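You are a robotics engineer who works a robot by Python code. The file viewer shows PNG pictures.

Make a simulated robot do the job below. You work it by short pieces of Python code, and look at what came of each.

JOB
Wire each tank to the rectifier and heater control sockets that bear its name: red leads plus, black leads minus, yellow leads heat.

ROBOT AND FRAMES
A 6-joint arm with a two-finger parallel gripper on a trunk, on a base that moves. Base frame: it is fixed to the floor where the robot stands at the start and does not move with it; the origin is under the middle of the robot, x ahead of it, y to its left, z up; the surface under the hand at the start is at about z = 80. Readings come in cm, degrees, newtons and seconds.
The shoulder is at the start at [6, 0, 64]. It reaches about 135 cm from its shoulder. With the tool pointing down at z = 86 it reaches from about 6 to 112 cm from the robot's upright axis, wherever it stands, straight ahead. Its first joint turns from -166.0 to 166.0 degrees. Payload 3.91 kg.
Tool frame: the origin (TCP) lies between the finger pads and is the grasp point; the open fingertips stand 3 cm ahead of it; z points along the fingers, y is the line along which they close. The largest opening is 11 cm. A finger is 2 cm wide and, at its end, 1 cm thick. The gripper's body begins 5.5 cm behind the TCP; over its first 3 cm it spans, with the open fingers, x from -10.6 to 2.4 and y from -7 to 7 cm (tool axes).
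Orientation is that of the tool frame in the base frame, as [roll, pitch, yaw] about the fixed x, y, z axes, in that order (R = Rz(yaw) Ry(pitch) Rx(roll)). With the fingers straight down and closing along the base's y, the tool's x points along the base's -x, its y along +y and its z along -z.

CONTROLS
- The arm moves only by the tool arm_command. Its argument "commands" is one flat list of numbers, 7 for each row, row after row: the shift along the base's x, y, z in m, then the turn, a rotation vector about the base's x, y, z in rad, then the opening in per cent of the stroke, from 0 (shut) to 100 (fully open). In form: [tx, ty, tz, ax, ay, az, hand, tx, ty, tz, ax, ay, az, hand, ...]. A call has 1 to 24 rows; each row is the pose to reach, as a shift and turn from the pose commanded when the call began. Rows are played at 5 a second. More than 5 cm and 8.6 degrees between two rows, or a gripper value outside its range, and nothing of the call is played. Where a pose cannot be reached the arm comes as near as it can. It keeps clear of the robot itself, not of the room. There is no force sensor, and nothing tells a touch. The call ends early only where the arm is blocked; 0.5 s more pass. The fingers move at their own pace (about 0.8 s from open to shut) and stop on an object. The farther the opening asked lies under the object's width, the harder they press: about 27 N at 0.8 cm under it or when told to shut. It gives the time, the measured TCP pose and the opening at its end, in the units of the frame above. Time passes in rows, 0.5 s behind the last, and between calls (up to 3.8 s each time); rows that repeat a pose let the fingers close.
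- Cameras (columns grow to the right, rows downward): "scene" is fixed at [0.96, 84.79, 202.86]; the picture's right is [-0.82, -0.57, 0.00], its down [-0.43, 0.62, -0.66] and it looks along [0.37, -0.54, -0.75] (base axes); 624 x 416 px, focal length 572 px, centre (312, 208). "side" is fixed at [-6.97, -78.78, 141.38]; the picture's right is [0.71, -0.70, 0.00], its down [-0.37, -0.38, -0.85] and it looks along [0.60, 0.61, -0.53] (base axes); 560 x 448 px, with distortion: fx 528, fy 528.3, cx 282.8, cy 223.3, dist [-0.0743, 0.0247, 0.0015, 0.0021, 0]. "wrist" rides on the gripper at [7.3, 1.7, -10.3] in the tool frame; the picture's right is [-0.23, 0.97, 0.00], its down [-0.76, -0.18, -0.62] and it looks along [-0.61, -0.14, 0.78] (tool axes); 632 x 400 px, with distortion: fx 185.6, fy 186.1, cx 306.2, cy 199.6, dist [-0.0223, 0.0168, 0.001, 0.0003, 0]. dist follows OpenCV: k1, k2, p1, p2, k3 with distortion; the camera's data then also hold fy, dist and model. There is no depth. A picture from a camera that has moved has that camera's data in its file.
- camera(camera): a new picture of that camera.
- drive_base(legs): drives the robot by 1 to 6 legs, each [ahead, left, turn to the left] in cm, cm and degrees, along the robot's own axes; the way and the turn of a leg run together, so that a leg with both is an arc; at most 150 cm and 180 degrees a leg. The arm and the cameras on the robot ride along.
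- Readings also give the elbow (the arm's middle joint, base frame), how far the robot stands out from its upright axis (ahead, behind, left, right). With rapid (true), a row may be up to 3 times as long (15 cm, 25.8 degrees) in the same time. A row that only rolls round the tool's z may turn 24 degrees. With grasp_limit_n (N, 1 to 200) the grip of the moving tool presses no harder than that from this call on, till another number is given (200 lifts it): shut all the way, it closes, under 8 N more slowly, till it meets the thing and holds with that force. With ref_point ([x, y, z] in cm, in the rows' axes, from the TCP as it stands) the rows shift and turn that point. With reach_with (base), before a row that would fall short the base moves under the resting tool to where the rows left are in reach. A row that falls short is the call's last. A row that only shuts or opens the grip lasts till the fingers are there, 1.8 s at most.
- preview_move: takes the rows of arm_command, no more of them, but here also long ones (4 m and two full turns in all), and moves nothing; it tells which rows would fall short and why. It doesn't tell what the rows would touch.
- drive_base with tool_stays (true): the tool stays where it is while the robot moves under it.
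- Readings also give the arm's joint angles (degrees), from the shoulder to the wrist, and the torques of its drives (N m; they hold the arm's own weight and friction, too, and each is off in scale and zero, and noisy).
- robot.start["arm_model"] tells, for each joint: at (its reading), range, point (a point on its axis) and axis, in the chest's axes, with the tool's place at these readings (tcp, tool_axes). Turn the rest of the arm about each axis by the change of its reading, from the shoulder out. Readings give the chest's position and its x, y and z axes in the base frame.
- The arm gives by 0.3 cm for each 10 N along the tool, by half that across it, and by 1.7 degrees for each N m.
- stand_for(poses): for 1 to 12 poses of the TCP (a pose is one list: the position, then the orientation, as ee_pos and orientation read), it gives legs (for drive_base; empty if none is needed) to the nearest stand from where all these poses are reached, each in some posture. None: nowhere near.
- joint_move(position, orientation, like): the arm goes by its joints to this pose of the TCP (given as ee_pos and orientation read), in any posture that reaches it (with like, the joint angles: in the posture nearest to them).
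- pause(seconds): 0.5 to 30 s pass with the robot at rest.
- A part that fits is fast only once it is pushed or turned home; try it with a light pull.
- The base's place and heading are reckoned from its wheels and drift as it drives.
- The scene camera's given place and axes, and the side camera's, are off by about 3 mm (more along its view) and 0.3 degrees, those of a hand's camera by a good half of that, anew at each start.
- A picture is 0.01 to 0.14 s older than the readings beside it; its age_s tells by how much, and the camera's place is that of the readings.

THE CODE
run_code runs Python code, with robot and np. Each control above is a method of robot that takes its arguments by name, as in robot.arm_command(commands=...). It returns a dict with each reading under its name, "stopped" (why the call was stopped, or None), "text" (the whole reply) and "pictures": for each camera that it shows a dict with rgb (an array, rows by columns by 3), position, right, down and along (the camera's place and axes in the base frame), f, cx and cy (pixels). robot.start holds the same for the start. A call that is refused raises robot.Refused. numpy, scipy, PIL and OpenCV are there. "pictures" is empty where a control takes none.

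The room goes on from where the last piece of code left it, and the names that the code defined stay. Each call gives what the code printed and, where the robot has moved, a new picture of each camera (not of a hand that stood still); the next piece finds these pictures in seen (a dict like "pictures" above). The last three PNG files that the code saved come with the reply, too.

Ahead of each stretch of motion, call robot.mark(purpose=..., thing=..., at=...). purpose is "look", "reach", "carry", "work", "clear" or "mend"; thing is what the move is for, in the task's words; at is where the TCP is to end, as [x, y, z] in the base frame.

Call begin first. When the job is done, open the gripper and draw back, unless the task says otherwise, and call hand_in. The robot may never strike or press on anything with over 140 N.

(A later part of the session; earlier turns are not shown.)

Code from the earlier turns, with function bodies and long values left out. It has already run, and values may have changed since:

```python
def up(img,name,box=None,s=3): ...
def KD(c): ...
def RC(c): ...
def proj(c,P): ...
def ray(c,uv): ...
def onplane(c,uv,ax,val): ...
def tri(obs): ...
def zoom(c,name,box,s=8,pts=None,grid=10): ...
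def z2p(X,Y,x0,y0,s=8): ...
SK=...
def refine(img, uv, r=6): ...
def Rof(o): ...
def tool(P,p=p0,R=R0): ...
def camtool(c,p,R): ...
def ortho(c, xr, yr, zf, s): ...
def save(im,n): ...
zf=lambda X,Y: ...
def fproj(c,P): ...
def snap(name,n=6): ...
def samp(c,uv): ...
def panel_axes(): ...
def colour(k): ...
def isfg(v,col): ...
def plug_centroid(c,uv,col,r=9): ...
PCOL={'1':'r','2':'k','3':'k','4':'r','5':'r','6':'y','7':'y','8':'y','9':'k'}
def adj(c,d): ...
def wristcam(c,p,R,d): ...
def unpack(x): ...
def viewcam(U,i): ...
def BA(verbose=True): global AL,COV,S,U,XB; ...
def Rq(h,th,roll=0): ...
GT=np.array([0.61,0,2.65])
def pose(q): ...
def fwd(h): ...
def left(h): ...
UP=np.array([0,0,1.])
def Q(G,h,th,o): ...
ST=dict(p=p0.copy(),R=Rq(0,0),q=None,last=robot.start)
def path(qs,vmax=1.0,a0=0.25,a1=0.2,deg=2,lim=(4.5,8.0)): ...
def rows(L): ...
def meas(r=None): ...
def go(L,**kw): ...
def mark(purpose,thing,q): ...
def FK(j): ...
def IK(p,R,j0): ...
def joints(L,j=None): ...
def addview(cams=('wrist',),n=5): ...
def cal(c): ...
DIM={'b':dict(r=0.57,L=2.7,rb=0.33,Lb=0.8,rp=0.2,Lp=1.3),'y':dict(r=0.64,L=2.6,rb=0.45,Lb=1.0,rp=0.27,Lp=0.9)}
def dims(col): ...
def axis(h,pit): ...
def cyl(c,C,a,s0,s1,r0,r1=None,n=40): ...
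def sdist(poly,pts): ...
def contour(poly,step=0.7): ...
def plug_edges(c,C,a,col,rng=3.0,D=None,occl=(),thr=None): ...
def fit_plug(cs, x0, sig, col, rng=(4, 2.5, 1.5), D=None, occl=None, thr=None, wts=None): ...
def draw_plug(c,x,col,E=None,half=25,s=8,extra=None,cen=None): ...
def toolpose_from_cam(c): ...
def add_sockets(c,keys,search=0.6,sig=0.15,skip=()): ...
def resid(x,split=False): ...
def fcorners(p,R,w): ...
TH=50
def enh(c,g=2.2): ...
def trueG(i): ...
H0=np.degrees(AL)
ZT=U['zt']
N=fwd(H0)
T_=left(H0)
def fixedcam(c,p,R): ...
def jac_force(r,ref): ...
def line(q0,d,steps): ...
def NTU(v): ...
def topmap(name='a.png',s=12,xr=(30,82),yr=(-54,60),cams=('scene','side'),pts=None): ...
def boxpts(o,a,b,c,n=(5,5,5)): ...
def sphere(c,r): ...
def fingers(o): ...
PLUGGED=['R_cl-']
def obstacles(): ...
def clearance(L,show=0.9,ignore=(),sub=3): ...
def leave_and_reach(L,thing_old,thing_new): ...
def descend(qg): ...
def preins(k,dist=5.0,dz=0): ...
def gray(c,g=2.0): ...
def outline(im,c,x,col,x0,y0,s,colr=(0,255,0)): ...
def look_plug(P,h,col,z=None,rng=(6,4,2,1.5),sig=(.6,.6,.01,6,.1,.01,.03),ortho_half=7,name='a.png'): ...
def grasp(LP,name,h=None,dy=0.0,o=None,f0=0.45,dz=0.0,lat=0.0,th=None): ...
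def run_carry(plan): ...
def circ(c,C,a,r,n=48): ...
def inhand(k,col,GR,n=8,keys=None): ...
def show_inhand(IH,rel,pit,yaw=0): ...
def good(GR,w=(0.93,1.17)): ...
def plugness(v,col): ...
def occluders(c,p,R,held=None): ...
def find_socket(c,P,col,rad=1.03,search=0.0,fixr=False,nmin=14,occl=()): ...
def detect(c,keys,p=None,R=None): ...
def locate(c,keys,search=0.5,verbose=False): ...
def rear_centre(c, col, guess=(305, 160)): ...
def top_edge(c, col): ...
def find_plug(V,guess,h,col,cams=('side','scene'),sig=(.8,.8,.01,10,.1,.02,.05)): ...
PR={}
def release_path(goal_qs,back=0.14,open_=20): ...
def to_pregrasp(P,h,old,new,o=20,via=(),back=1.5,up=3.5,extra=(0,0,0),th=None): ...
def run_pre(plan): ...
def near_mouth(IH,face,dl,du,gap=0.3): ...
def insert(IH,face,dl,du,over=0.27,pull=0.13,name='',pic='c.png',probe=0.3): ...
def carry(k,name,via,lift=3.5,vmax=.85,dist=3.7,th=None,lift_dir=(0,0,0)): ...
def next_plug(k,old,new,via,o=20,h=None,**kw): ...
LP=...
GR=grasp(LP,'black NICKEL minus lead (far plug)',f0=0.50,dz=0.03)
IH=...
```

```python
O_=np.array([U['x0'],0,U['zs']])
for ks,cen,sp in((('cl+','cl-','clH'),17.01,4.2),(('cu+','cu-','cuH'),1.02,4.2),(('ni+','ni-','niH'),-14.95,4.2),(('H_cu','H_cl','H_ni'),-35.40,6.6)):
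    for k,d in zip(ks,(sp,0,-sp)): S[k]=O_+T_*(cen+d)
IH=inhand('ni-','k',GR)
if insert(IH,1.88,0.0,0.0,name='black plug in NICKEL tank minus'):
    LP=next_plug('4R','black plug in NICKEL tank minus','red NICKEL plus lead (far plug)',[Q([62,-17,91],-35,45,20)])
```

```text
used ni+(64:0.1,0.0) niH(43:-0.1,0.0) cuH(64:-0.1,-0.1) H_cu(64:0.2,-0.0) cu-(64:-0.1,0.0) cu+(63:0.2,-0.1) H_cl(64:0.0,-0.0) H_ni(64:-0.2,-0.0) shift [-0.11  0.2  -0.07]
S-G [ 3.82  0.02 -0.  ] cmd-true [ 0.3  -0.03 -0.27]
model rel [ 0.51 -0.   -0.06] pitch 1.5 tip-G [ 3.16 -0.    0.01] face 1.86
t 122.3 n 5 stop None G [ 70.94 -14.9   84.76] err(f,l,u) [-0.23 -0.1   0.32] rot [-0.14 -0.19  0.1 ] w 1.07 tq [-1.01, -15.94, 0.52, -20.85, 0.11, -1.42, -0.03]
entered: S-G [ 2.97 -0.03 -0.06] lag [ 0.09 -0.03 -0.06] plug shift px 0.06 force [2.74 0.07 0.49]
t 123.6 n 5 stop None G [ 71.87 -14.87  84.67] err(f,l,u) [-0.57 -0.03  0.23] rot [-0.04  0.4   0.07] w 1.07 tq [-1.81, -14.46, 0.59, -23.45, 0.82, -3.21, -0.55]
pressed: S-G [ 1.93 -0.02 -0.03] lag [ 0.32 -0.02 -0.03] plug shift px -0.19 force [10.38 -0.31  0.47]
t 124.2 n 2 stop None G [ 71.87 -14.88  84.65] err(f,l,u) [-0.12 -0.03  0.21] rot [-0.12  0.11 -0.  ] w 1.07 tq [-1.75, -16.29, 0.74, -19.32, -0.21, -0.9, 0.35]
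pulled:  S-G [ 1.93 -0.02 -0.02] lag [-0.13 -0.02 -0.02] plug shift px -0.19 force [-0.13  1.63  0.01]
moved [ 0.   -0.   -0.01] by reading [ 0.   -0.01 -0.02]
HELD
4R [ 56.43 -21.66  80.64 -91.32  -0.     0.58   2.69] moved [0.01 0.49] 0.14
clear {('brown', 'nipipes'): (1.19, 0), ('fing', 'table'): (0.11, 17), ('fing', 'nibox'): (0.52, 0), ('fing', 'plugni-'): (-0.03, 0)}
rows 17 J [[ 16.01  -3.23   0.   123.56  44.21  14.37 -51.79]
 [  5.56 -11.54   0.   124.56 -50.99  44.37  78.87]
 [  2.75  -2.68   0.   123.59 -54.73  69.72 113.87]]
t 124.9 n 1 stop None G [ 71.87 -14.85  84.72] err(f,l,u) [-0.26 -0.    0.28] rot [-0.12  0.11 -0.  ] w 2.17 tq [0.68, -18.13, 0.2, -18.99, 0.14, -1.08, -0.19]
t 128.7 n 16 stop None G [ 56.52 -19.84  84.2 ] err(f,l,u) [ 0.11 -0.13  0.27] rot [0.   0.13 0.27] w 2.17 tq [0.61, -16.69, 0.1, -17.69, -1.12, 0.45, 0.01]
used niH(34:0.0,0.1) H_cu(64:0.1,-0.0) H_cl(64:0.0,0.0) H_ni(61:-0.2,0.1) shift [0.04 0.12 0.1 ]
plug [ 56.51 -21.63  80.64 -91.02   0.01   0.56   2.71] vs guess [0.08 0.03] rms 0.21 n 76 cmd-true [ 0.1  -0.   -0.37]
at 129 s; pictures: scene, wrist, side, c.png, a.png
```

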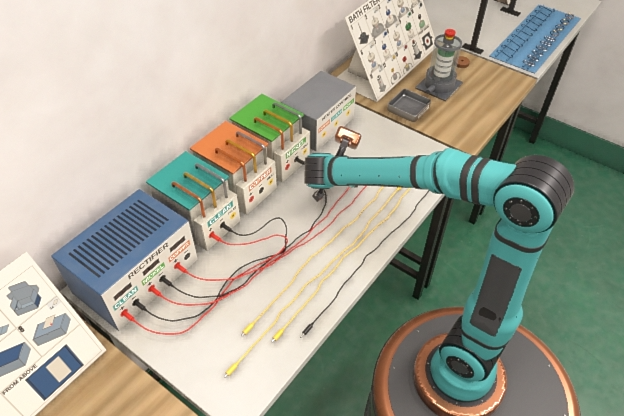

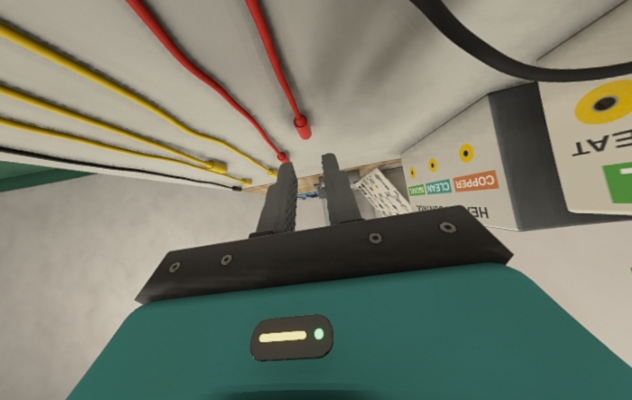

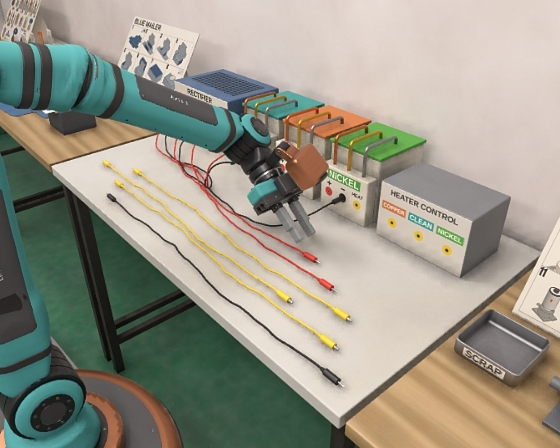

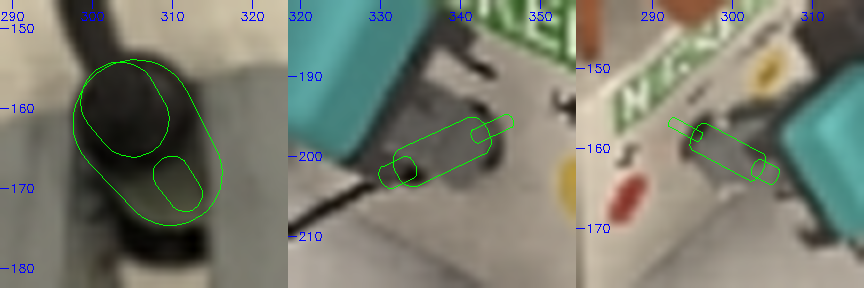

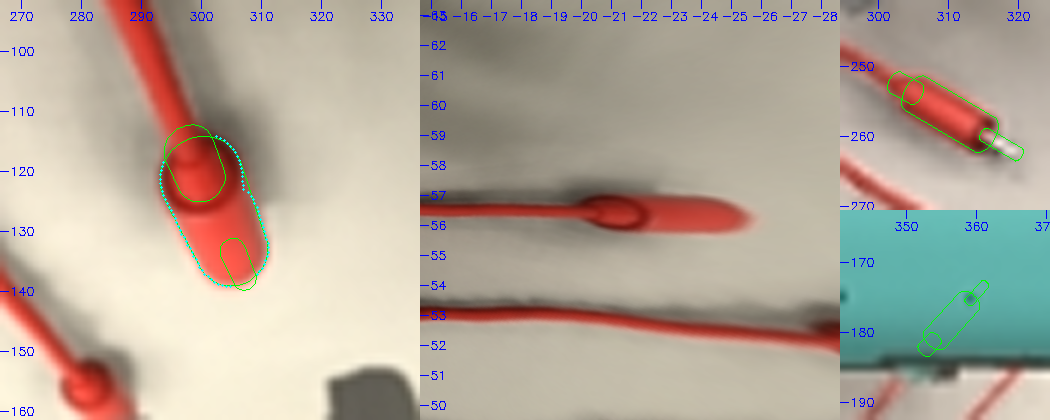

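```python
LP['off'][2]=-0.34
GR=grasp(LP,'red NICKEL plus lead (far plug)',f0=0.50,dz=0.03)
if good(GR):
    OFF=np.array([0.25,-0.04,-0.28])
    plan=carry('ni+','red lead to NICKEL tank plus',[Q([59,-14,89],-40,45,0)],lift=4,vmax=.9)
    run_carry(plan)
    IH=inhand('ni+','r',GR)
```

```text
clear {('fing', 'table'): (0.03, 4)}
t 130.5 n 7 stop None G [ 56.35 -21.17  80.58] err(f,l,u) [ 0.04 -0.26  0.23] rot [ 0.    0.19 -0.01] w 1.04 tq [0.39, -18.42, 0.51, -17.01, -1.01, 0.7, -0.07]
in hand [0.53 0.01 0.05] yaw -0.1 pitch 0.5 rms 0.40 G above table 0.53 from table fit [0.55 0.16 0.03]
grip ok
clear {('fing', 'table'): (0.48, 0)}
rows 19 max joint step [ 1.34  2.49  0.    0.91 18.21  5.51 21.18] min J5 12.0 end [ 11.65  -5.72   0.   126.06  33.95  11.97 -39.  ]
t 134.5 n 19 stop None G [ 70.46 -10.72  84.59] err(f,l,u) [-0.06 -0.13  0.16] rot [ 0.11 -0.31 -0.2 ] w 1.04 tq [-0.21, -15.01, 0.65, -19.83, -0.07, -1.52, -0.02]
used ni-(26:0.5,0.3) cuH(64:-0.0,0.0) niH(64:-0.1,-0.1) cu-(64:-0.1,-0.0) cu+(63:0.1,0.0) H_cu(64:0.2,0.0) H_cl(64:0.0,-0.1) H_ni(64:-0.2,0.1) shift [-0.15  0.15  0.1 ]
S-G [3.67 0.01 0.01] cmd-true [ 0.22 -0.02 -0.27]
model rel [0.53 0.01 0.03] pitch 1.5 tip-G [3.18 0.01 0.1 ] face 1.88
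at 135 s; pictures: scene, wrist, side, b.png, a.png
```

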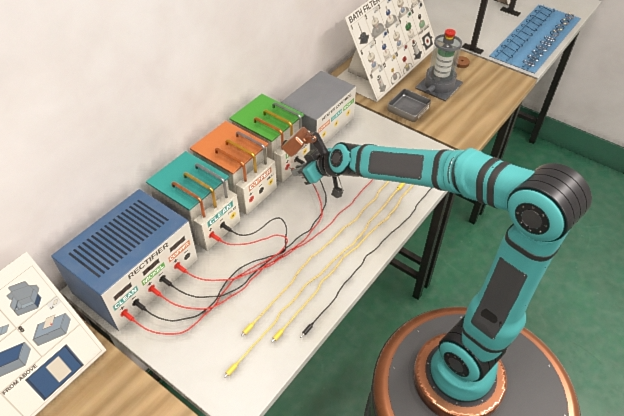

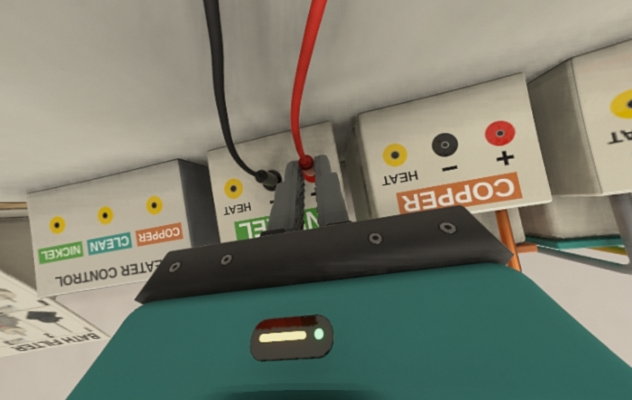

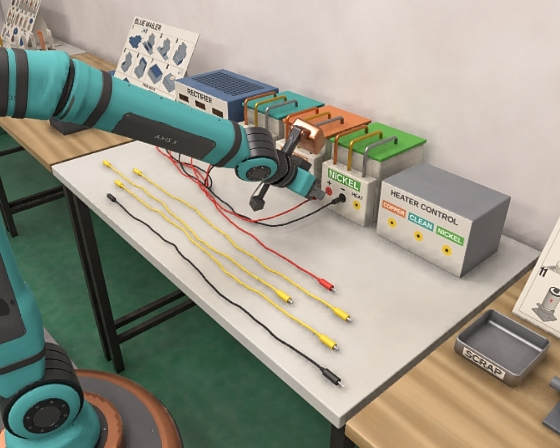

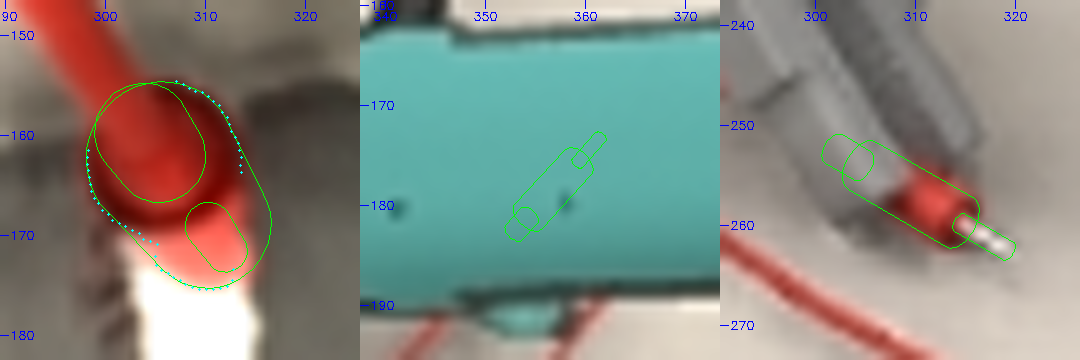

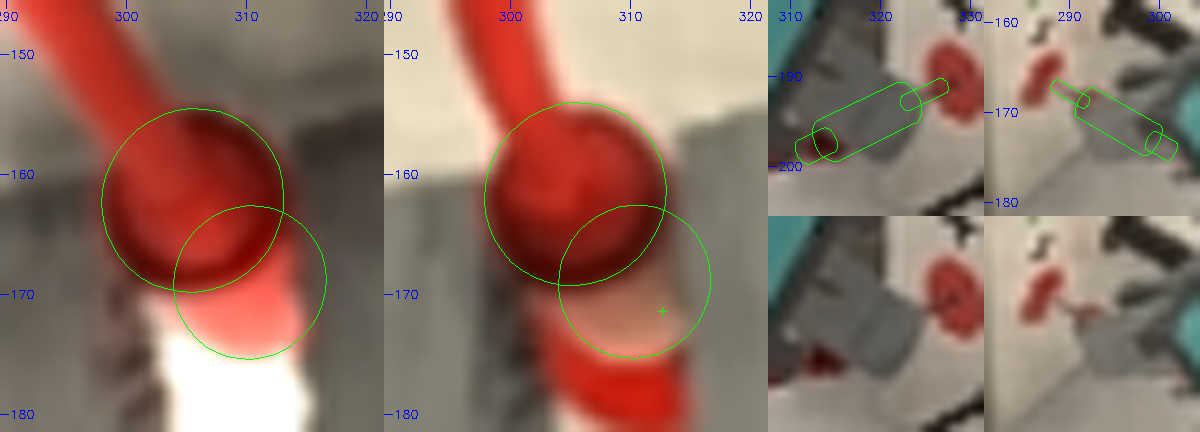

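```python
if insert(IH,1.90,0.0,0.06,name='red plug in NICKEL tank plus'):
    LP=next_plug('5R','red plug in NICKEL tank plus','red COPPER plus lead (far plug)',[Q([60,-17,91],-35,45,20)])
```

```text
t 135.7 n 4 stop None G [ 71.07 -10.69  84.61] err(f,l,u) [-0.21 -0.09  0.23] rot [ 0.12 -0.21 -0.3 ] w 1.04 tq [-1.04, -14.49, 0.17, -19.62, 0.03, -1.27, -0.03]
entered: S-G [ 3.   -0.02  0.04] lag [ 0.1  -0.02 -0.02] plug shift px -0.12 force [ 0.68  1.22 -0.63]
t 136.9 n 5 stop None G [ 72.04 -10.69  84.78] err(f,l,u) [-0.51 -0.05  0.4 ] rot [ 0.13  0.09 -0.2 ] w 1.04 tq [0.05, -15.45, 0.19, -22.98, 0.18, -3.16, -0.13]
pressed: S-G [ 2.   -0.01  0.02] lag [ 0.37 -0.01 -0.04] plug shift px -0.06 force [ 4.86 -1.07  2.12]
t 137.6 n 2 stop None G [ 72.04 -10.69  84.76] err(f,l,u) [-0.01 -0.04  0.38] rot [ 0.23 -0.41 -0.04] w 1.04 tq [-0.46, -17.07, 0.54, -17.33, -0.5, -0.5, 0.18]
pulled:  S-G [ 1.96 -0.    0.04] lag [-0.17 -0.   -0.02] plug shift px -0.06 force [-7.63  1.19  0.68]
moved [ 0.04 -0.   -0.02] by reading [-0.    0.01 -0.02]
HELD
5R [ 52.23 -29.65  80.64 -94.17   0.     0.57   2.7 ] moved [0.02 0.01] 0.19
clear {('fing', 'table'): (0.11, 18), ('fing', 'nibox'): (0.74, 0), ('fing', 'plugni-'): (1.06, 0), ('fing', 'plugni+'): (-0.02, 0)}
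rows 18 J [[ 11.35  -4.1    0.   124.51  33.24  11.77 -38.11]
 [  9.12 -13.23   0.   126.28 -51.57  45.11  80.07]
 [ 12.35  -4.68   0.   125.63 -56.86  64.91 110.39]]
t 138.3 n 1 stop None G [ 72.   -10.8   84.59] err(f,l,u) [-0.19 -0.16  0.22] rot [-0.2  -0.09 -0.38] w 2.21 tq [0.6, -16.48, 0.18, -19.17, -0.08, -1.37, -0.03]
t 142.3 n 17 stop None G [ 52.55 -27.79  84.09] err(f,l,u) [ 0.07 -0.07  0.17] rot [ 0.1   0.06 -0.21] w 2.21 tq [0.57, -16.69, 0.4, -18.18, -1.09, 0.49, -0.15]
used H_cl(64:0.0,0.0) H_ni(64:-0.0,0.0) shift [0.06 0.05 0.07]
plug [ 52.32 -29.58  80.64 -93.89   0.01   0.56   2.7 ] vs guess [0.08 0.07] rms 0.30 n 75 cmd-true [ 0.01  0.01 -0.24]
at 142 s; pictures: scene, wrist, side, c.png, a.png
```

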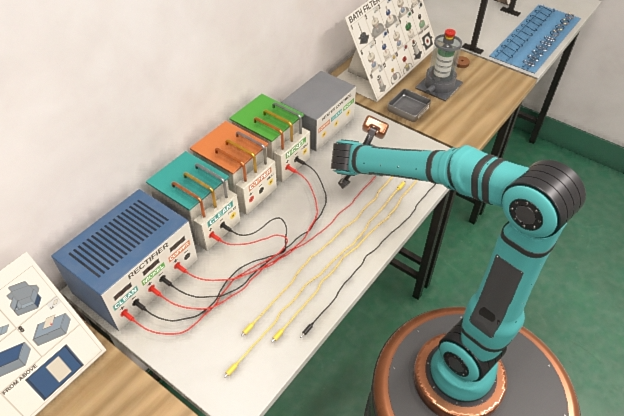

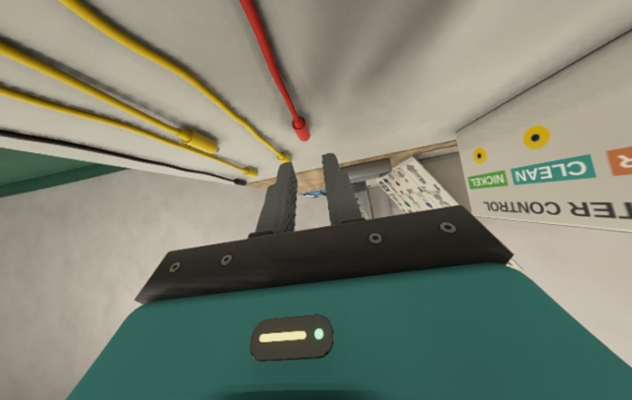

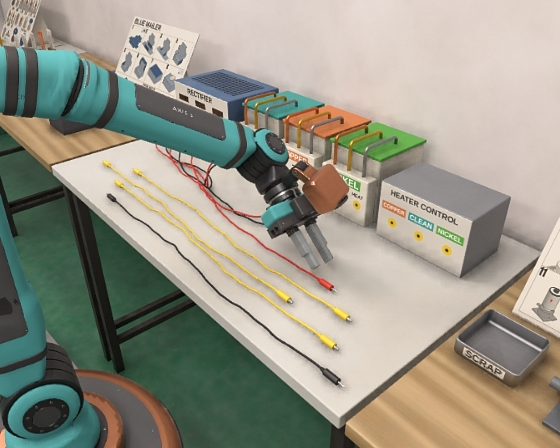

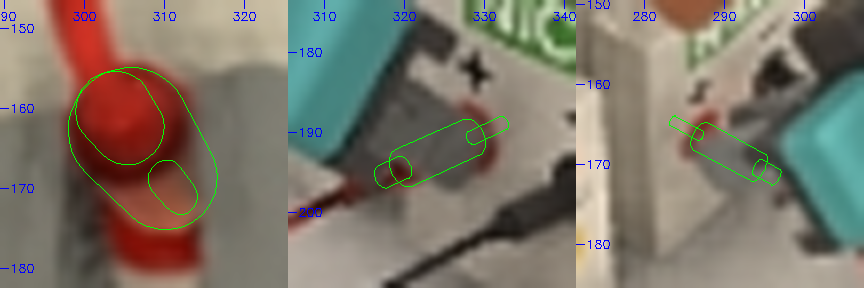

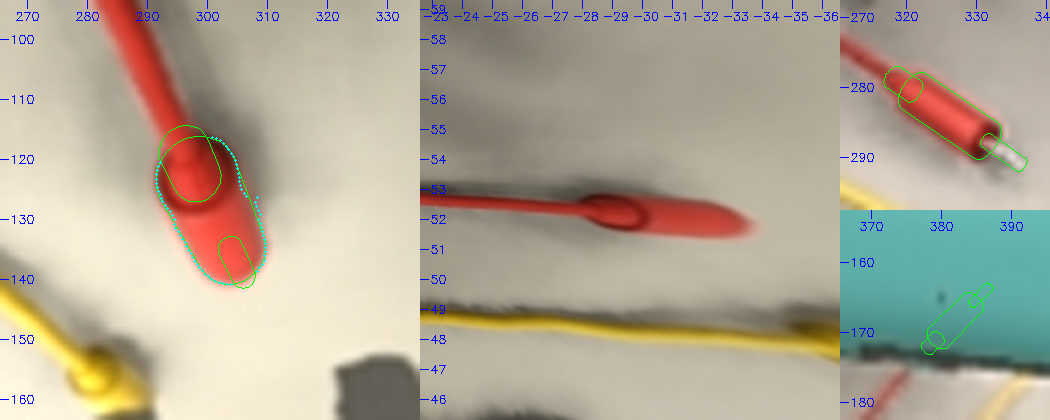

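```python
print('arch',tri([(cal(LP['V']['scene']),(277,217.3)),(cal(LP['V']['side']),(233,163))]))
LP['off'][2]=-0.28
GR=grasp(LP,'red COPPER plus lead (far plug)',f0=0.50,dz=0.03)
if good(GR):
    OFF=np.array([0.22,-0.04,-0.27])
    plan=carry('cu+','red lead to COPPER tank plus',[Q([57,-17,89],-50,47,0),Q([64,3,92],-8,48,0)],lift=4,vmax=.9)
    run_carry(plan)
    IH=inhand('cu+','r',GR)
```

```text
arch (array([62.73,  9.15, 88.49]), [array([-0.09, -0.16]), array([-0.15,  0.14])])
clear {('fing', 'table'): (0.1, 4)}
t 144.2 n 7 stop None G [ 52.29 -29.19  80.73] err(f,l,u) [ 0.13 -0.06  0.32] rot [0.11 0.12 0.24] w 1.08 tq [0.88, -17.31, 0.26, -18.15, -1.06, 0.38, -0.13]
in hand [ 0.52  0.01 -0.04] yaw 0.3 pitch 0.7 rms 0.35 G above table 0.63 from table fit [ 0.44  0.07 -0.07]
grip ok
clear {('fing', 'table'): (0.51, 0)}
rows 21 max joint step [2.16 2.39 0.   0.9  4.3  4.02 6.98] min J5 12.8 end [ -7.34  -5.53   0.   125.87 -38.2   12.79  44.15]
t 148.6 n 21 stop None G [71.19  5.44 84.79] err(f,l,u) [-0.13  0.07  0.36] rot [-0.06  0.   -0.03] w 1.08 tq [0.64, -15.69, 0.15, -19.73, -0.48, -1.56, -0.03]
used cu-(45:-0.1,-0.0) clH(64:0.1,-0.0) cuH(64:-0.1,-0.0) ni+(46:0.2,0.0) cl+(30:-0.1,0.2) ni-(22:0.1,0.2) niH(31:-0.1,0.2) shift [-0.13 -0.01  0.  ]
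S-G [ 3.74 -0.03 -0.09] cmd-true [ 0.25 -0.07 -0.36]
model rel [ 0.52  0.01 -0.06] pitch 1.5 tip-G [3.17 0.01 0.01] face 1.87
at 149 s; pictures: scene, wrist, side, b.png, a.png
```

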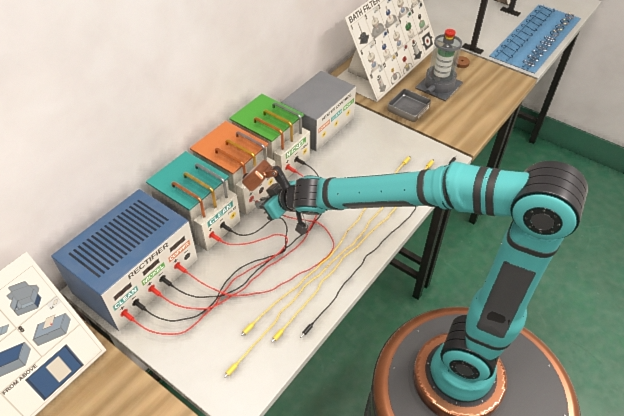

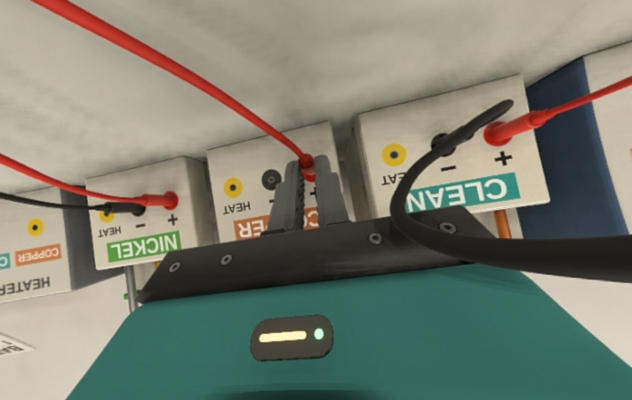

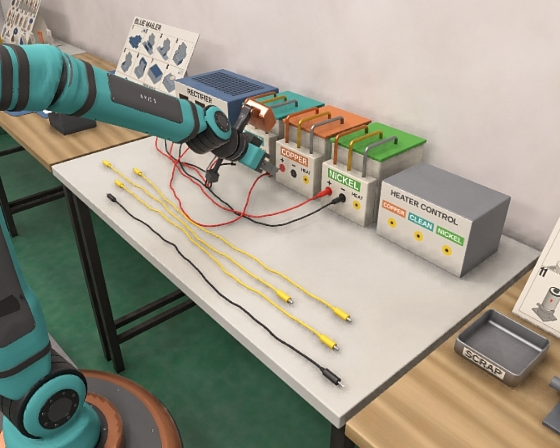

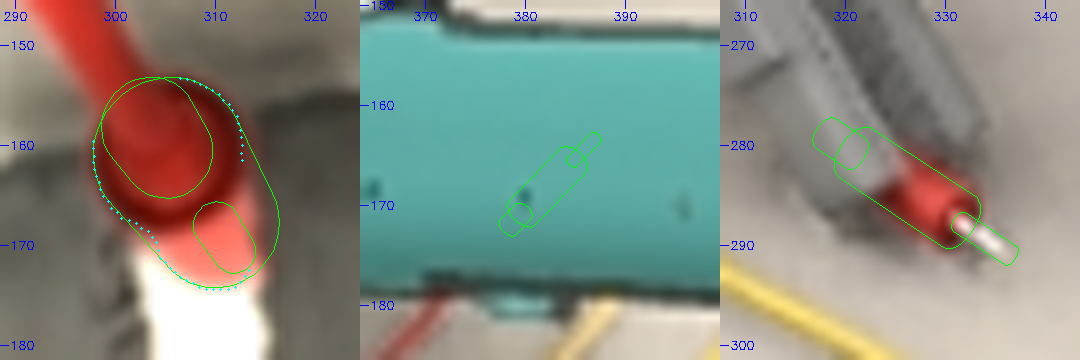

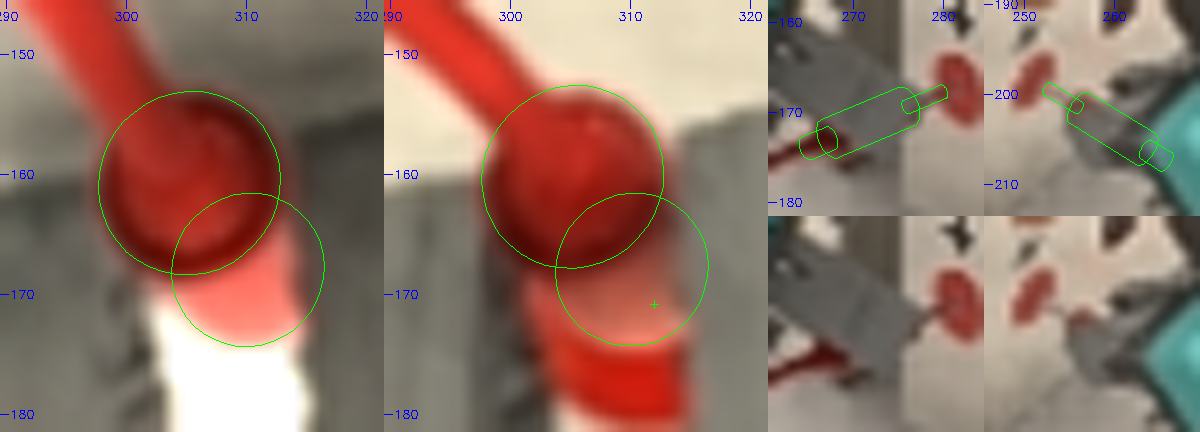

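```python
ok=insert(IH,1.85,0.0,-0.02,name='red plug in COPPER tank plus')
V=addview(('side','scene'),4)
save(np.hstack([zoom(V['side'],None,(170,120,300,240),6,grid=20),zoom(V['scene'],None,(215,170,345,290),6,grid=20)]),'b.png')
```

```text
t 149.7 n 4 stop None G [71.99  5.33 84.62] err(f,l,u) [-0.21  0.04  0.25] rot [-0.06  0.   -0.03] w 1.08 tq [0.97, -14.02, 1.04, -18.59, -0.36, -1.34, -0.09]
entered: S-G [ 3.05 -0.01 -0.02] lag [ 0.2  -0.01  0.  ] plug shift px -0.12 force [ 1.01 -0.36 -2.24]
NOT OK
at 150 s; pictures: scene, wrist, side, c.png, b.png
```

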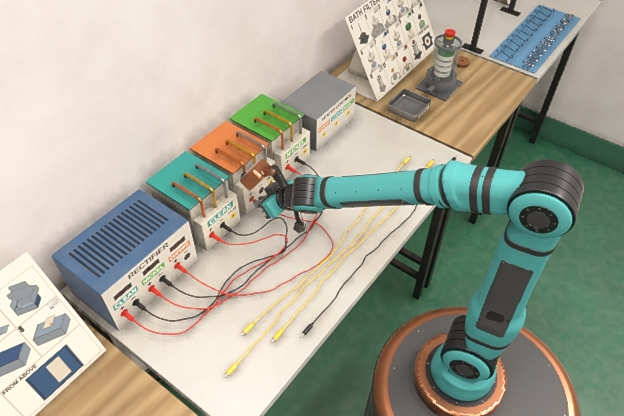

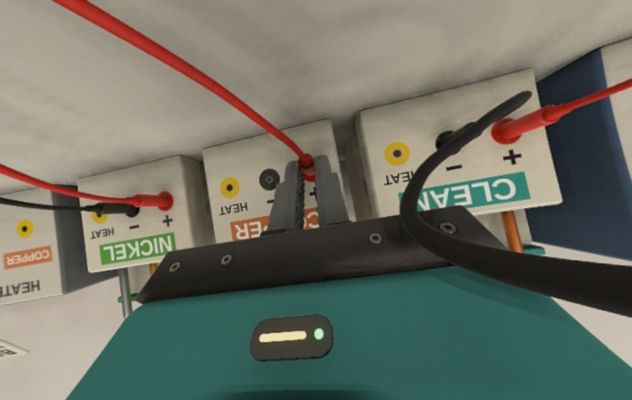

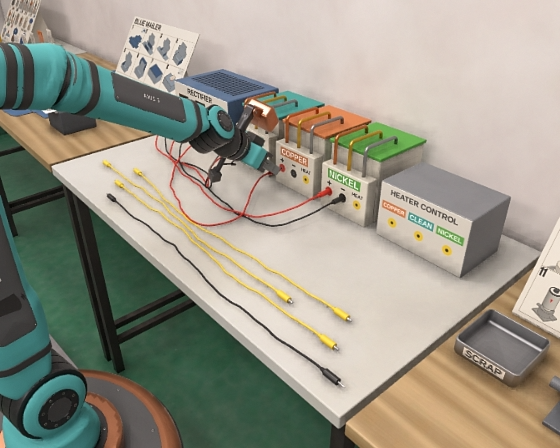

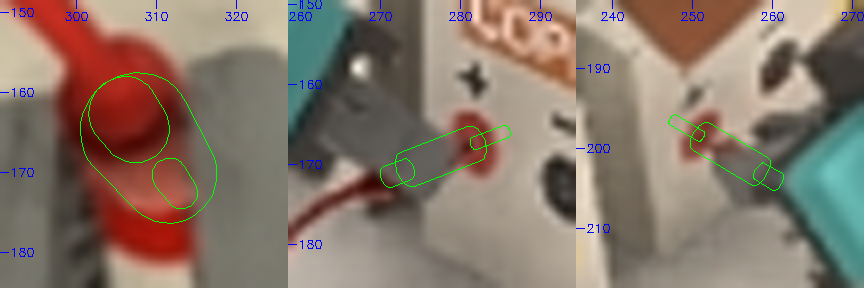

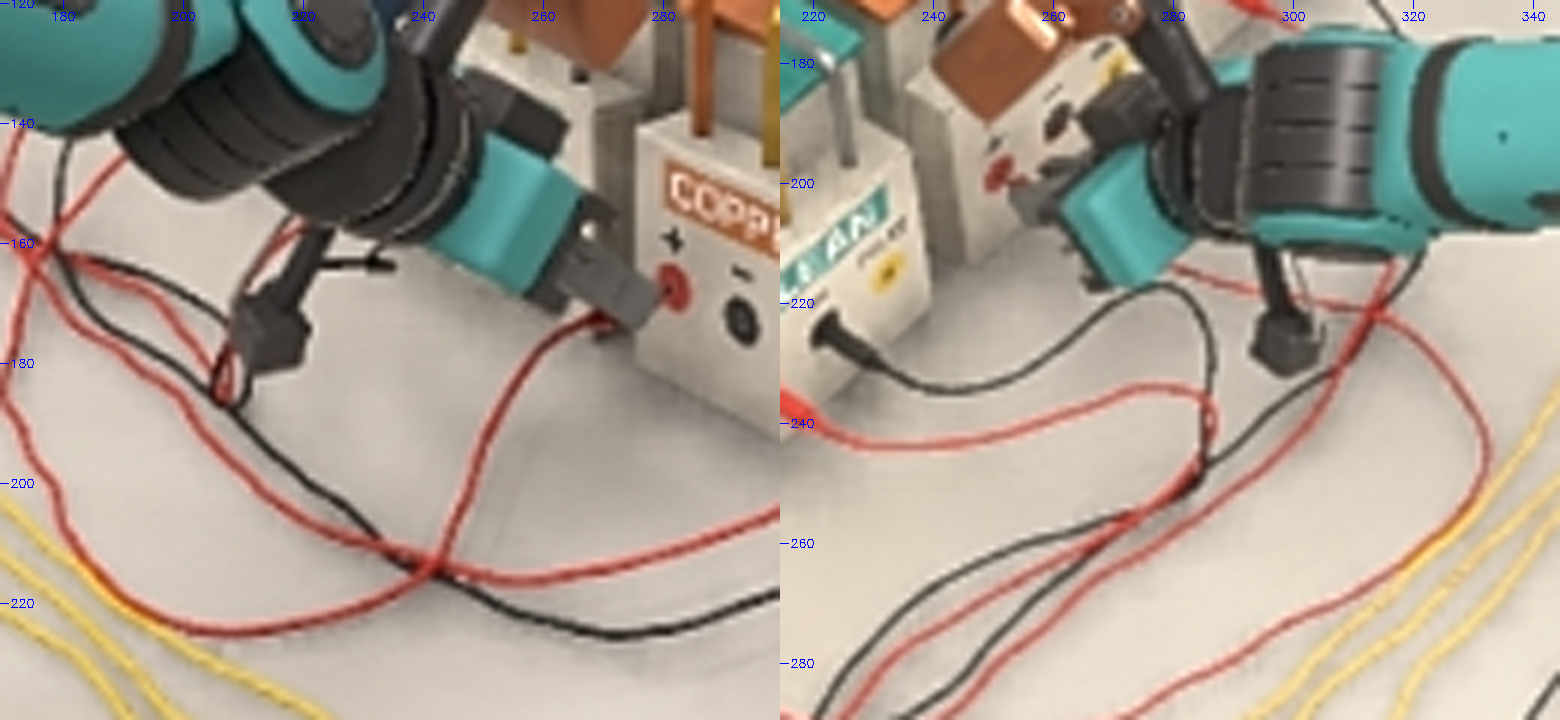

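```python
def insert(IH,face,dl,du,over=0.27,pull=0.13,name='',pic='c.png',probe=0.35):
    k=IH['k'];col=IH['col'];q0=ST['q'].copy();v=NTU(S[k]-IH['G']);Lp=dims(col)['Lp'];te0=top_edge(IH['c'],col)
    keys=sorted(SK,key=lambda j:abs(S[j][1]-S[k][1]))[:11]
    def state(tag):
        V=addview(('wrist',),4);c,p,R=locate(V['wrist'],keys);G=p+R@GT
        lag=NTU(ST['q'][:3]-q0[:3]-(G-IH['G']));sl=top_edge(c,col)-te0;F=jac_force(ST['last'],IH['ref'])
        print(tag,'S-G',NTU(S[k]-G),'lag',lag,'plug shift px %.2f'%sl,'force',F);return c,G,lag,sl,F
    lat=(v[1]-dl)*T_+(v[2]-du)*UP;mouth=v[0]-face-Lp;trav=v[0]-face
    st=[(.4*mouth,.8),(.75*mouth,1)] if mouth>.6 else [(.3*mouth,1)] if mouth>.1 else []
    st+=[(mouth-.05,1)] if mouth>.1 else []
    m0=max(mouth,0)
    L=[np.r_[q0[:3]+a*N+b*lat,q0[3:]] for a,b in st+[(m0+probe*.45,1),(m0+probe,1)]]
    mark('work','press '+name+' home',Q(q0[:3]+trav*N+lat,*q0[3:]));r=go(L);c,Ga,lag,sl,F=state('entered:')
    ok=(lag[0]<0.17 or (lag[0]<0.24 and F[0]<4)) and r['stopped'] is None
    if ok:
        free=float(np.clip(lag[0],0,0.12))*0.6
        d=trav+over+free-m0-probe
        r=go(line(ST['q'],d*N,[.25,.35,.35,.25,.15] if col!='y' else [.25,.3,.25,.15]));c,Ga,lag,sl,F=state('pressed:');e1=meas()[0]+meas()[1]@GT
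        ok=abs(NTU(S[k]-Ga)[0]-face)<0.25 and lag[0]>0.15 and abs(sl)<1.6 and r['stopped'] is None
        if ok:
            L=line(ST['q'],-(lag[0]+pull)*N,[.3,.14]);mark('work','light pull on '+name,L[-1]);r=go(L);c,Gb,lag,sl,F=state('pulled: ')
            mv=NTU(meas()[0]+meas()[1]@GT-e1);mv2=NTU(Gb-Ga);print('moved',mv2,'by reading',mv)
            ok=mv2[0]>-0.06 and abs(sl)<1.6
            if ok and k not in PLUGGED: PLUGGED.append(k)
    V=addview(('side','scene'),4);x=np.r_[S[k]-dims(col)['L']/2*N,H0,0]
    save(np.hstack([draw_plug(enh(c,1.6),x,col,half=18,s=8),draw_plug(cal(V['side']),x,col,half=18,s=8),draw_plug(cal(V['scene']),x,col,half=18,s=8)]),pic)
    print('HELD' if ok else 'NOT OK');return ok
def rebase(IH):
    k=IH['k'];V=addview(('wrist',),6);c,p,R=locate(V['wrist'],sorted(SK,key=lambda j:abs(S[j][1]-S[k][1]))[:11],verbose=True);G=p+R@GT
    print('S-G',NTU(S[k]-G),'cmd-true',ST['q'][:3]-G);IH=dict(IH);IH.update(c=c,G=G);return IH
IH=rebase(IH)
ok=insert(IH,1.85,-0.01,-0.02,name='red plug in COPPER tank plus',probe=0.3,over=0.25,pull=0.22)
V=topmap('b.png',s=10)
```

```text
used cu-(48:-0.1,-0.0) clH(64:0.1,-0.0) cuH(64:-0.0,-0.0) ni+(46:0.1,0.1) cl+(25:-0.1,0.3) ni-(19:0.0,0.1) niH(28:-0.2,0.1) shift [-0.24  0.04  0.1 ]
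S-G [ 3.05 -0.01 -0.02] cmd-true [ 0.45 -0.09 -0.35]
t 150.3 n 2 stop None G [72.24  5.28 84.68] err(f,l,u) [-0.26 -0.01  0.31] rot [-0.06  0.    0.07] w 1.08 tq [1.09, -15.22, 0.48, -19.96, -0.39, -1.62, 0.15]
entered: S-G [ 2.68  0.   -0.02] lag [-0.07  0.01  0.  ] plug shift px -0.12 force [ 1.3  -0.49 -0.34]
t 151.5 n 5 stop None G [72.9   5.31 84.66] err(f,l,u) [-0.75  0.05  0.29] rot [-0.1   0.51 -0.2 ] w 1.08 tq [1.41, -12.64, 0.22, -23.72, -0.5, -4.11, -0.08]
pressed: S-G [ 1.94 -0.02 -0.02] lag [ 0.34 -0.01  0.  ] plug shift px -0.19 force [12.58  0.83 -0.83]
t 152.2 n 2 stop None G [72.97  5.3  84.63] err(f,l,u) [-0.12  0.05  0.26] rot [-0.06  0.   -0.03] w 1.08 tq [0.15, -15.61, 0.05, -18.96, 0.12, -1.32, -0.65]
pulled:  S-G [ 1.87 -0.01  0.01] lag [-0.29 -0.    0.03] plug shift px -0.19 force [-1.4   0.57 -0.5 ]
moved [ 0.07 -0.   -0.03] by reading [ 0.07  0.   -0.03]
HELD
at 152 s; pictures: scene, wrist, side, c.png, b.png
```

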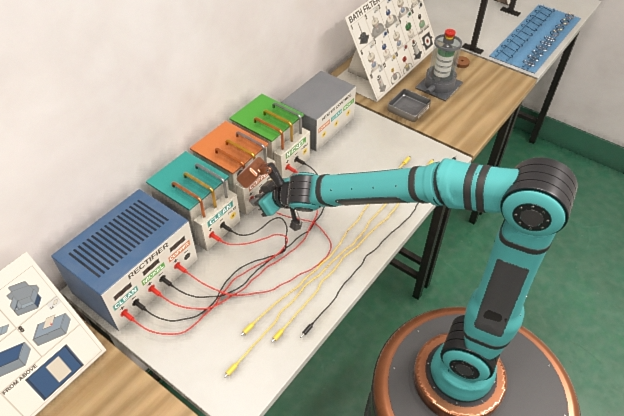

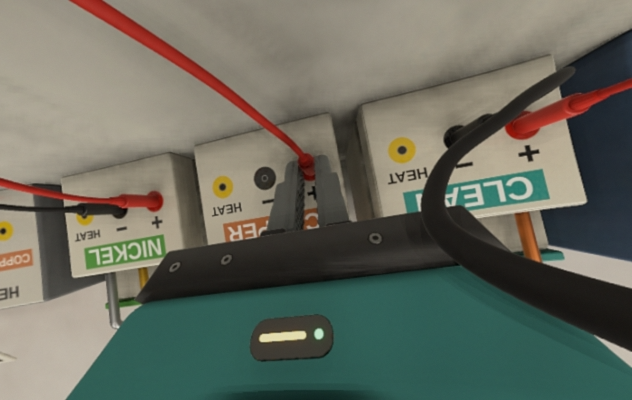

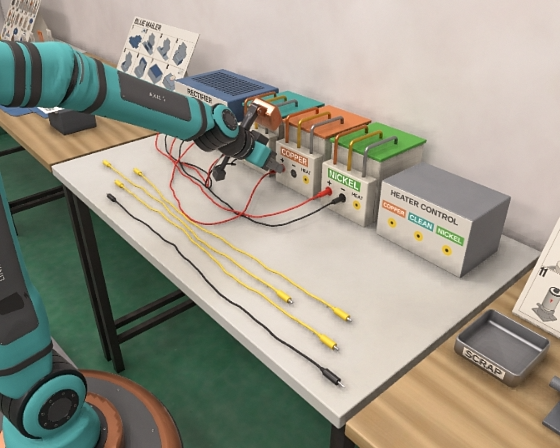

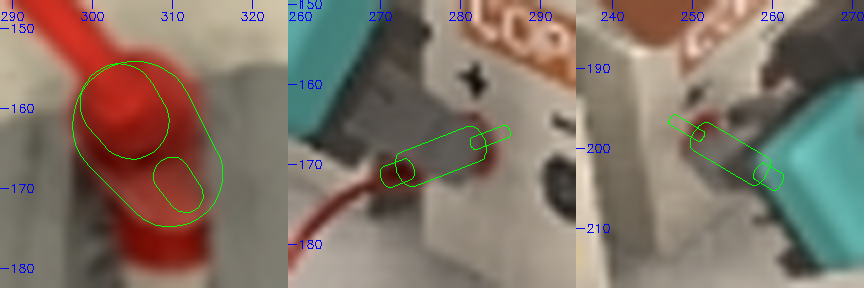

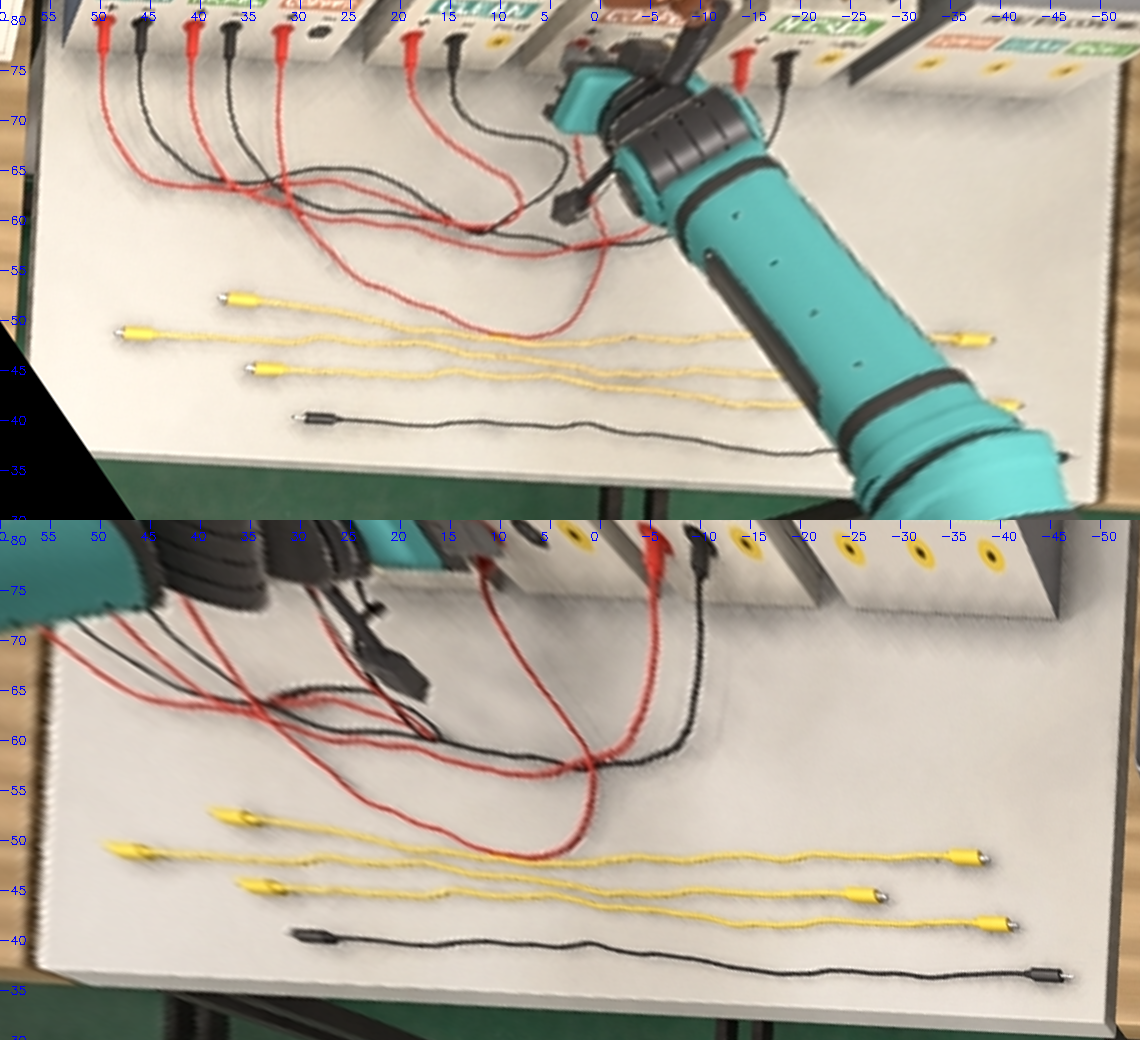

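```python
for k,h in(('6L',85),('7L',87),('8L',87),('9L',87),('6R',-93),('7R',-93),('8R',-93),('9R',-93)): PR[k]=np.r_[U['P'][k],h,0]
PR['6L'][1]-=0.5
OFF=np.array([0.15,0.0,-0.27])
LP=next_plug('6L','red plug in COPPER tank plus','first yellow lead (left plug)',[Q([67,6,96],2,46,20),Q([55,24,96],60,48,20)],o=20)
x,E,rms=fit_plug([LP['c']],LP['x'],(.3,.3,.02,3,.1,.1,.3),'y');print('size fit',x,rms)
```

```text
6L [51.9  35.78 80.73 83.94 -0.    0.66  2.59] moved [-0.09 -0.06] 0.26
clear {('brown', 'cupipes'): (1.1, 0), ('fing', 'table'): (0.11, 19), ('fing', 'cubox'): (0.43, 0), ('fing', 'plugcu+'): (-0.07, 0)}
rows 19 J [[  -6.92   -3.69    0.    124.11  -37.35   12.5    43.06]
 [ -10.34  -16.95    0.    122.45   39.45   39.04  -56.22]
 [ -20.55   -6.66    0.    127.54   61.26   51.35 -100.78]]
t 152.8 n 1 stop None G [73.02  5.2  84.71] err(f,l,u) [-0.2  -0.04  0.34] rot [-0.13 -0.09 -0.2 ] w 2.24 tq [-0.35, -17.65, 0.06, -19.0, -0.28, -1.41, -0.05]
t 157.2 n 18 stop None G [51.86 33.71 84.29] err(f,l,u) [-0.11 -0.03  0.36] rot [ 0.23  0.3  -0.15] w 2.24 tq [0.49, -13.74, 0.86, -18.62, 0.64, 0.26, -0.14]
used R_cl+(18:-0.0,0.2) R_cl-(24:0.0,-0.1) R_ni+(19:-0.0,-0.1) R_ni-(27:-0.0,-0.0) R_cu+(43:-0.0,-0.0) R_cu-(54:0.0,-0.0) shift [-0.02  0.05 -0.04]
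plug [52.01 35.76 80.73 84.78  0.    0.56  2.6 ] vs guess [ 0.11 -0.03] rms 0.39 n 69 cmd-true [ 0.01  0.06 -0.32]
size fit [52.01 35.76 80.73 84.79  0.    0.57  2.58] 0.39281341489211397
at 157 s; pictures: scene, wrist, side, a.png
```

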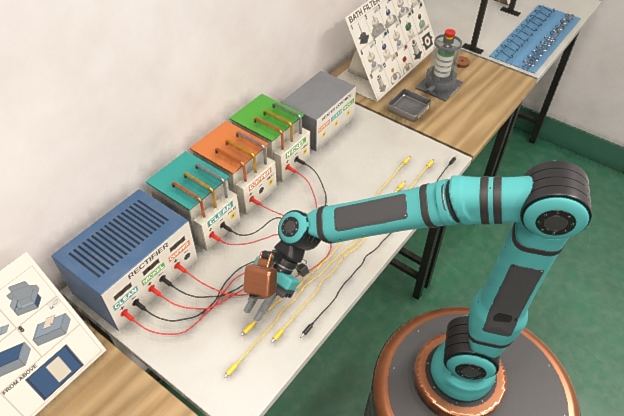

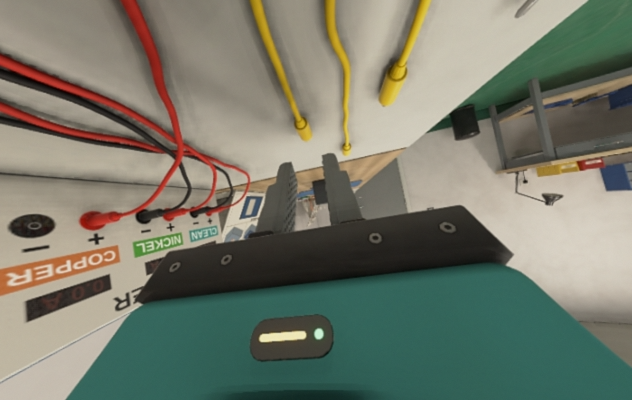

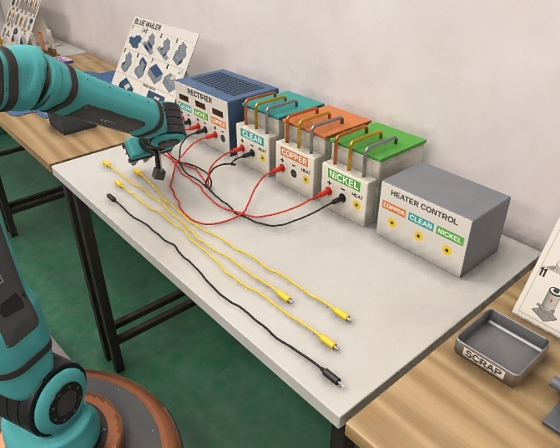

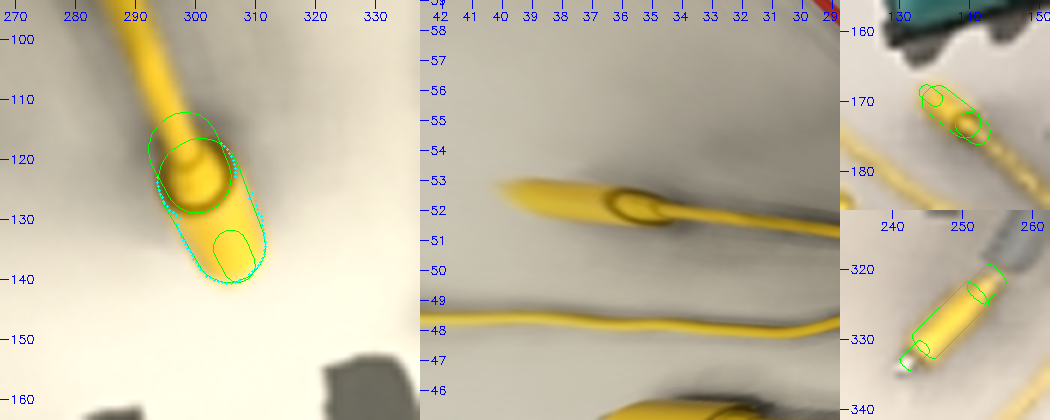

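```python
DIM['y'].update(r=0.56,L=2.6,rb=0.38,Lb=1.0,Lp=0.95)
x,E,rms=fit_plug([LP['c']],np.r_[LP['x'][:2],ZT+.56,LP['x'][3],0],(.6,.6,.01,4,.1,.01,.03),'y');print(x,rms)
x2,im,rms=find_plug(LP['V'],x,x[3],'y',cams=('scene',));print(x2,rms)
LP['x']=x;LP['x'][:2]=(x[:2]*2+x2[:2])/3;LP['off'][2]=-0.30
GR=grasp(LP,'first yellow lead (left plug)',f0=0.48,dz=0.03)
def carry(k,name,via,lift=3.5,vmax=.85,dist=3.7,th=None,lift_dir=(0,0,0),app=(4.0,1.2),leg=1.6):
    q0=ST['q'].copy();qi=preins(k,dist);qi[4]=th or q0[4]
    L=path([q0,Q(q0[:3]+lift*UP+lift_dir,q0[3],q0[4],0)]+list(via)+[Q(qi[:3]-app[0]*N+app[1]*UP,H0,qi[4],0),Q(qi[:3]-leg*N,H0,qi[4],0),qi],a0=.3,a1=.11,vmax=vmax)
    if len(L)<24: L=L+[qi]
    cl=clearance(L);J=joints(L);print('rows',len(L),'max joint step',np.abs(np.diff(J,axis=0)).max(0),'min J5 %.1f'%np.abs(J[:,5]).min(),'end',J[-1]);return L,k,name
if good(GR):
    OFF=np.array([0.22,-0.05,-0.30])
    plan=carry('clH','yellow lead to CLEAN tank HEAT',[Q([56,26,95],45,45,0),Q([65,15,96],3,47,0)],lift=6,vmax=.9,dist=3.35,app=(2.6,4.0),leg=1.3)
    run_carry(plan)
    IH=inhand('clH','y',GR)
```

```text
[52.04 35.92 80.65 84.85  0.01  0.57  2.61] 0.3874628474713981
[52.   36.19 80.65 85.46 -0.    0.76  2.6 ] 0.22436330493097129
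clear {('fing', 'table'): (0.07, 4)}
t 159.1 n 7 stop None G [51.81 35.62 80.66] err(f,l,u) [0.01 0.19 0.27] rot [0.22 0.24 0.06] w 1.01 tq [-0.2, -15.07, 0.15, -18.18, 0.41, 0.48, 0.06]
in hand [ 0.49 -0.01 -0.11] yaw -0.4 pitch 1.4 rms 0.40 G above table 0.62 from table fit [ 0.46 -0.12 -0.06]
grip ok
clear {('fing', 'table'): (0.54, 0)}
rows 21 max joint step [ 0.59  3.01  0.    1.34 10.66  3.14 13.99] min J5 18.0 end [-15.73  -3.36   0.   123.73 -52.6   17.99  63.46]
t 163.5 n 21 stop None G [71.93 12.85 84.6 ] err(f,l,u) [-0.12 -0.07  0.19] rot [-0.01 -0.2   0.15] w 1.01 tq [0.64, -18.25, 0.23, -19.76, -0.48, -1.07, -0.12]
used cl-(44:-0.1,0.3) cu+(44:0.2,-0.1) cl+(38:-0.1,0.1) cu-(48:-0.0,-0.1) cuH(64:-0.1,-0.0) R_cu-(64:0.1,-0.1) R_cu+(43:-0.2,-0.1) ni+(46:0.0,0.1) ni-(19:-0.2,0.2) shift [-0.22  0.03  0.05]
S-G [3.47 0.09 0.05] cmd-true [ 0.35  0.03 -0.25]
model rel [ 0.49 -0.01 -0.13] pitch 1.5 tip-G [ 2.74 -0.01 -0.08] face 1.79
at 164 s; pictures: scene, wrist, side, b.png, a.png
```

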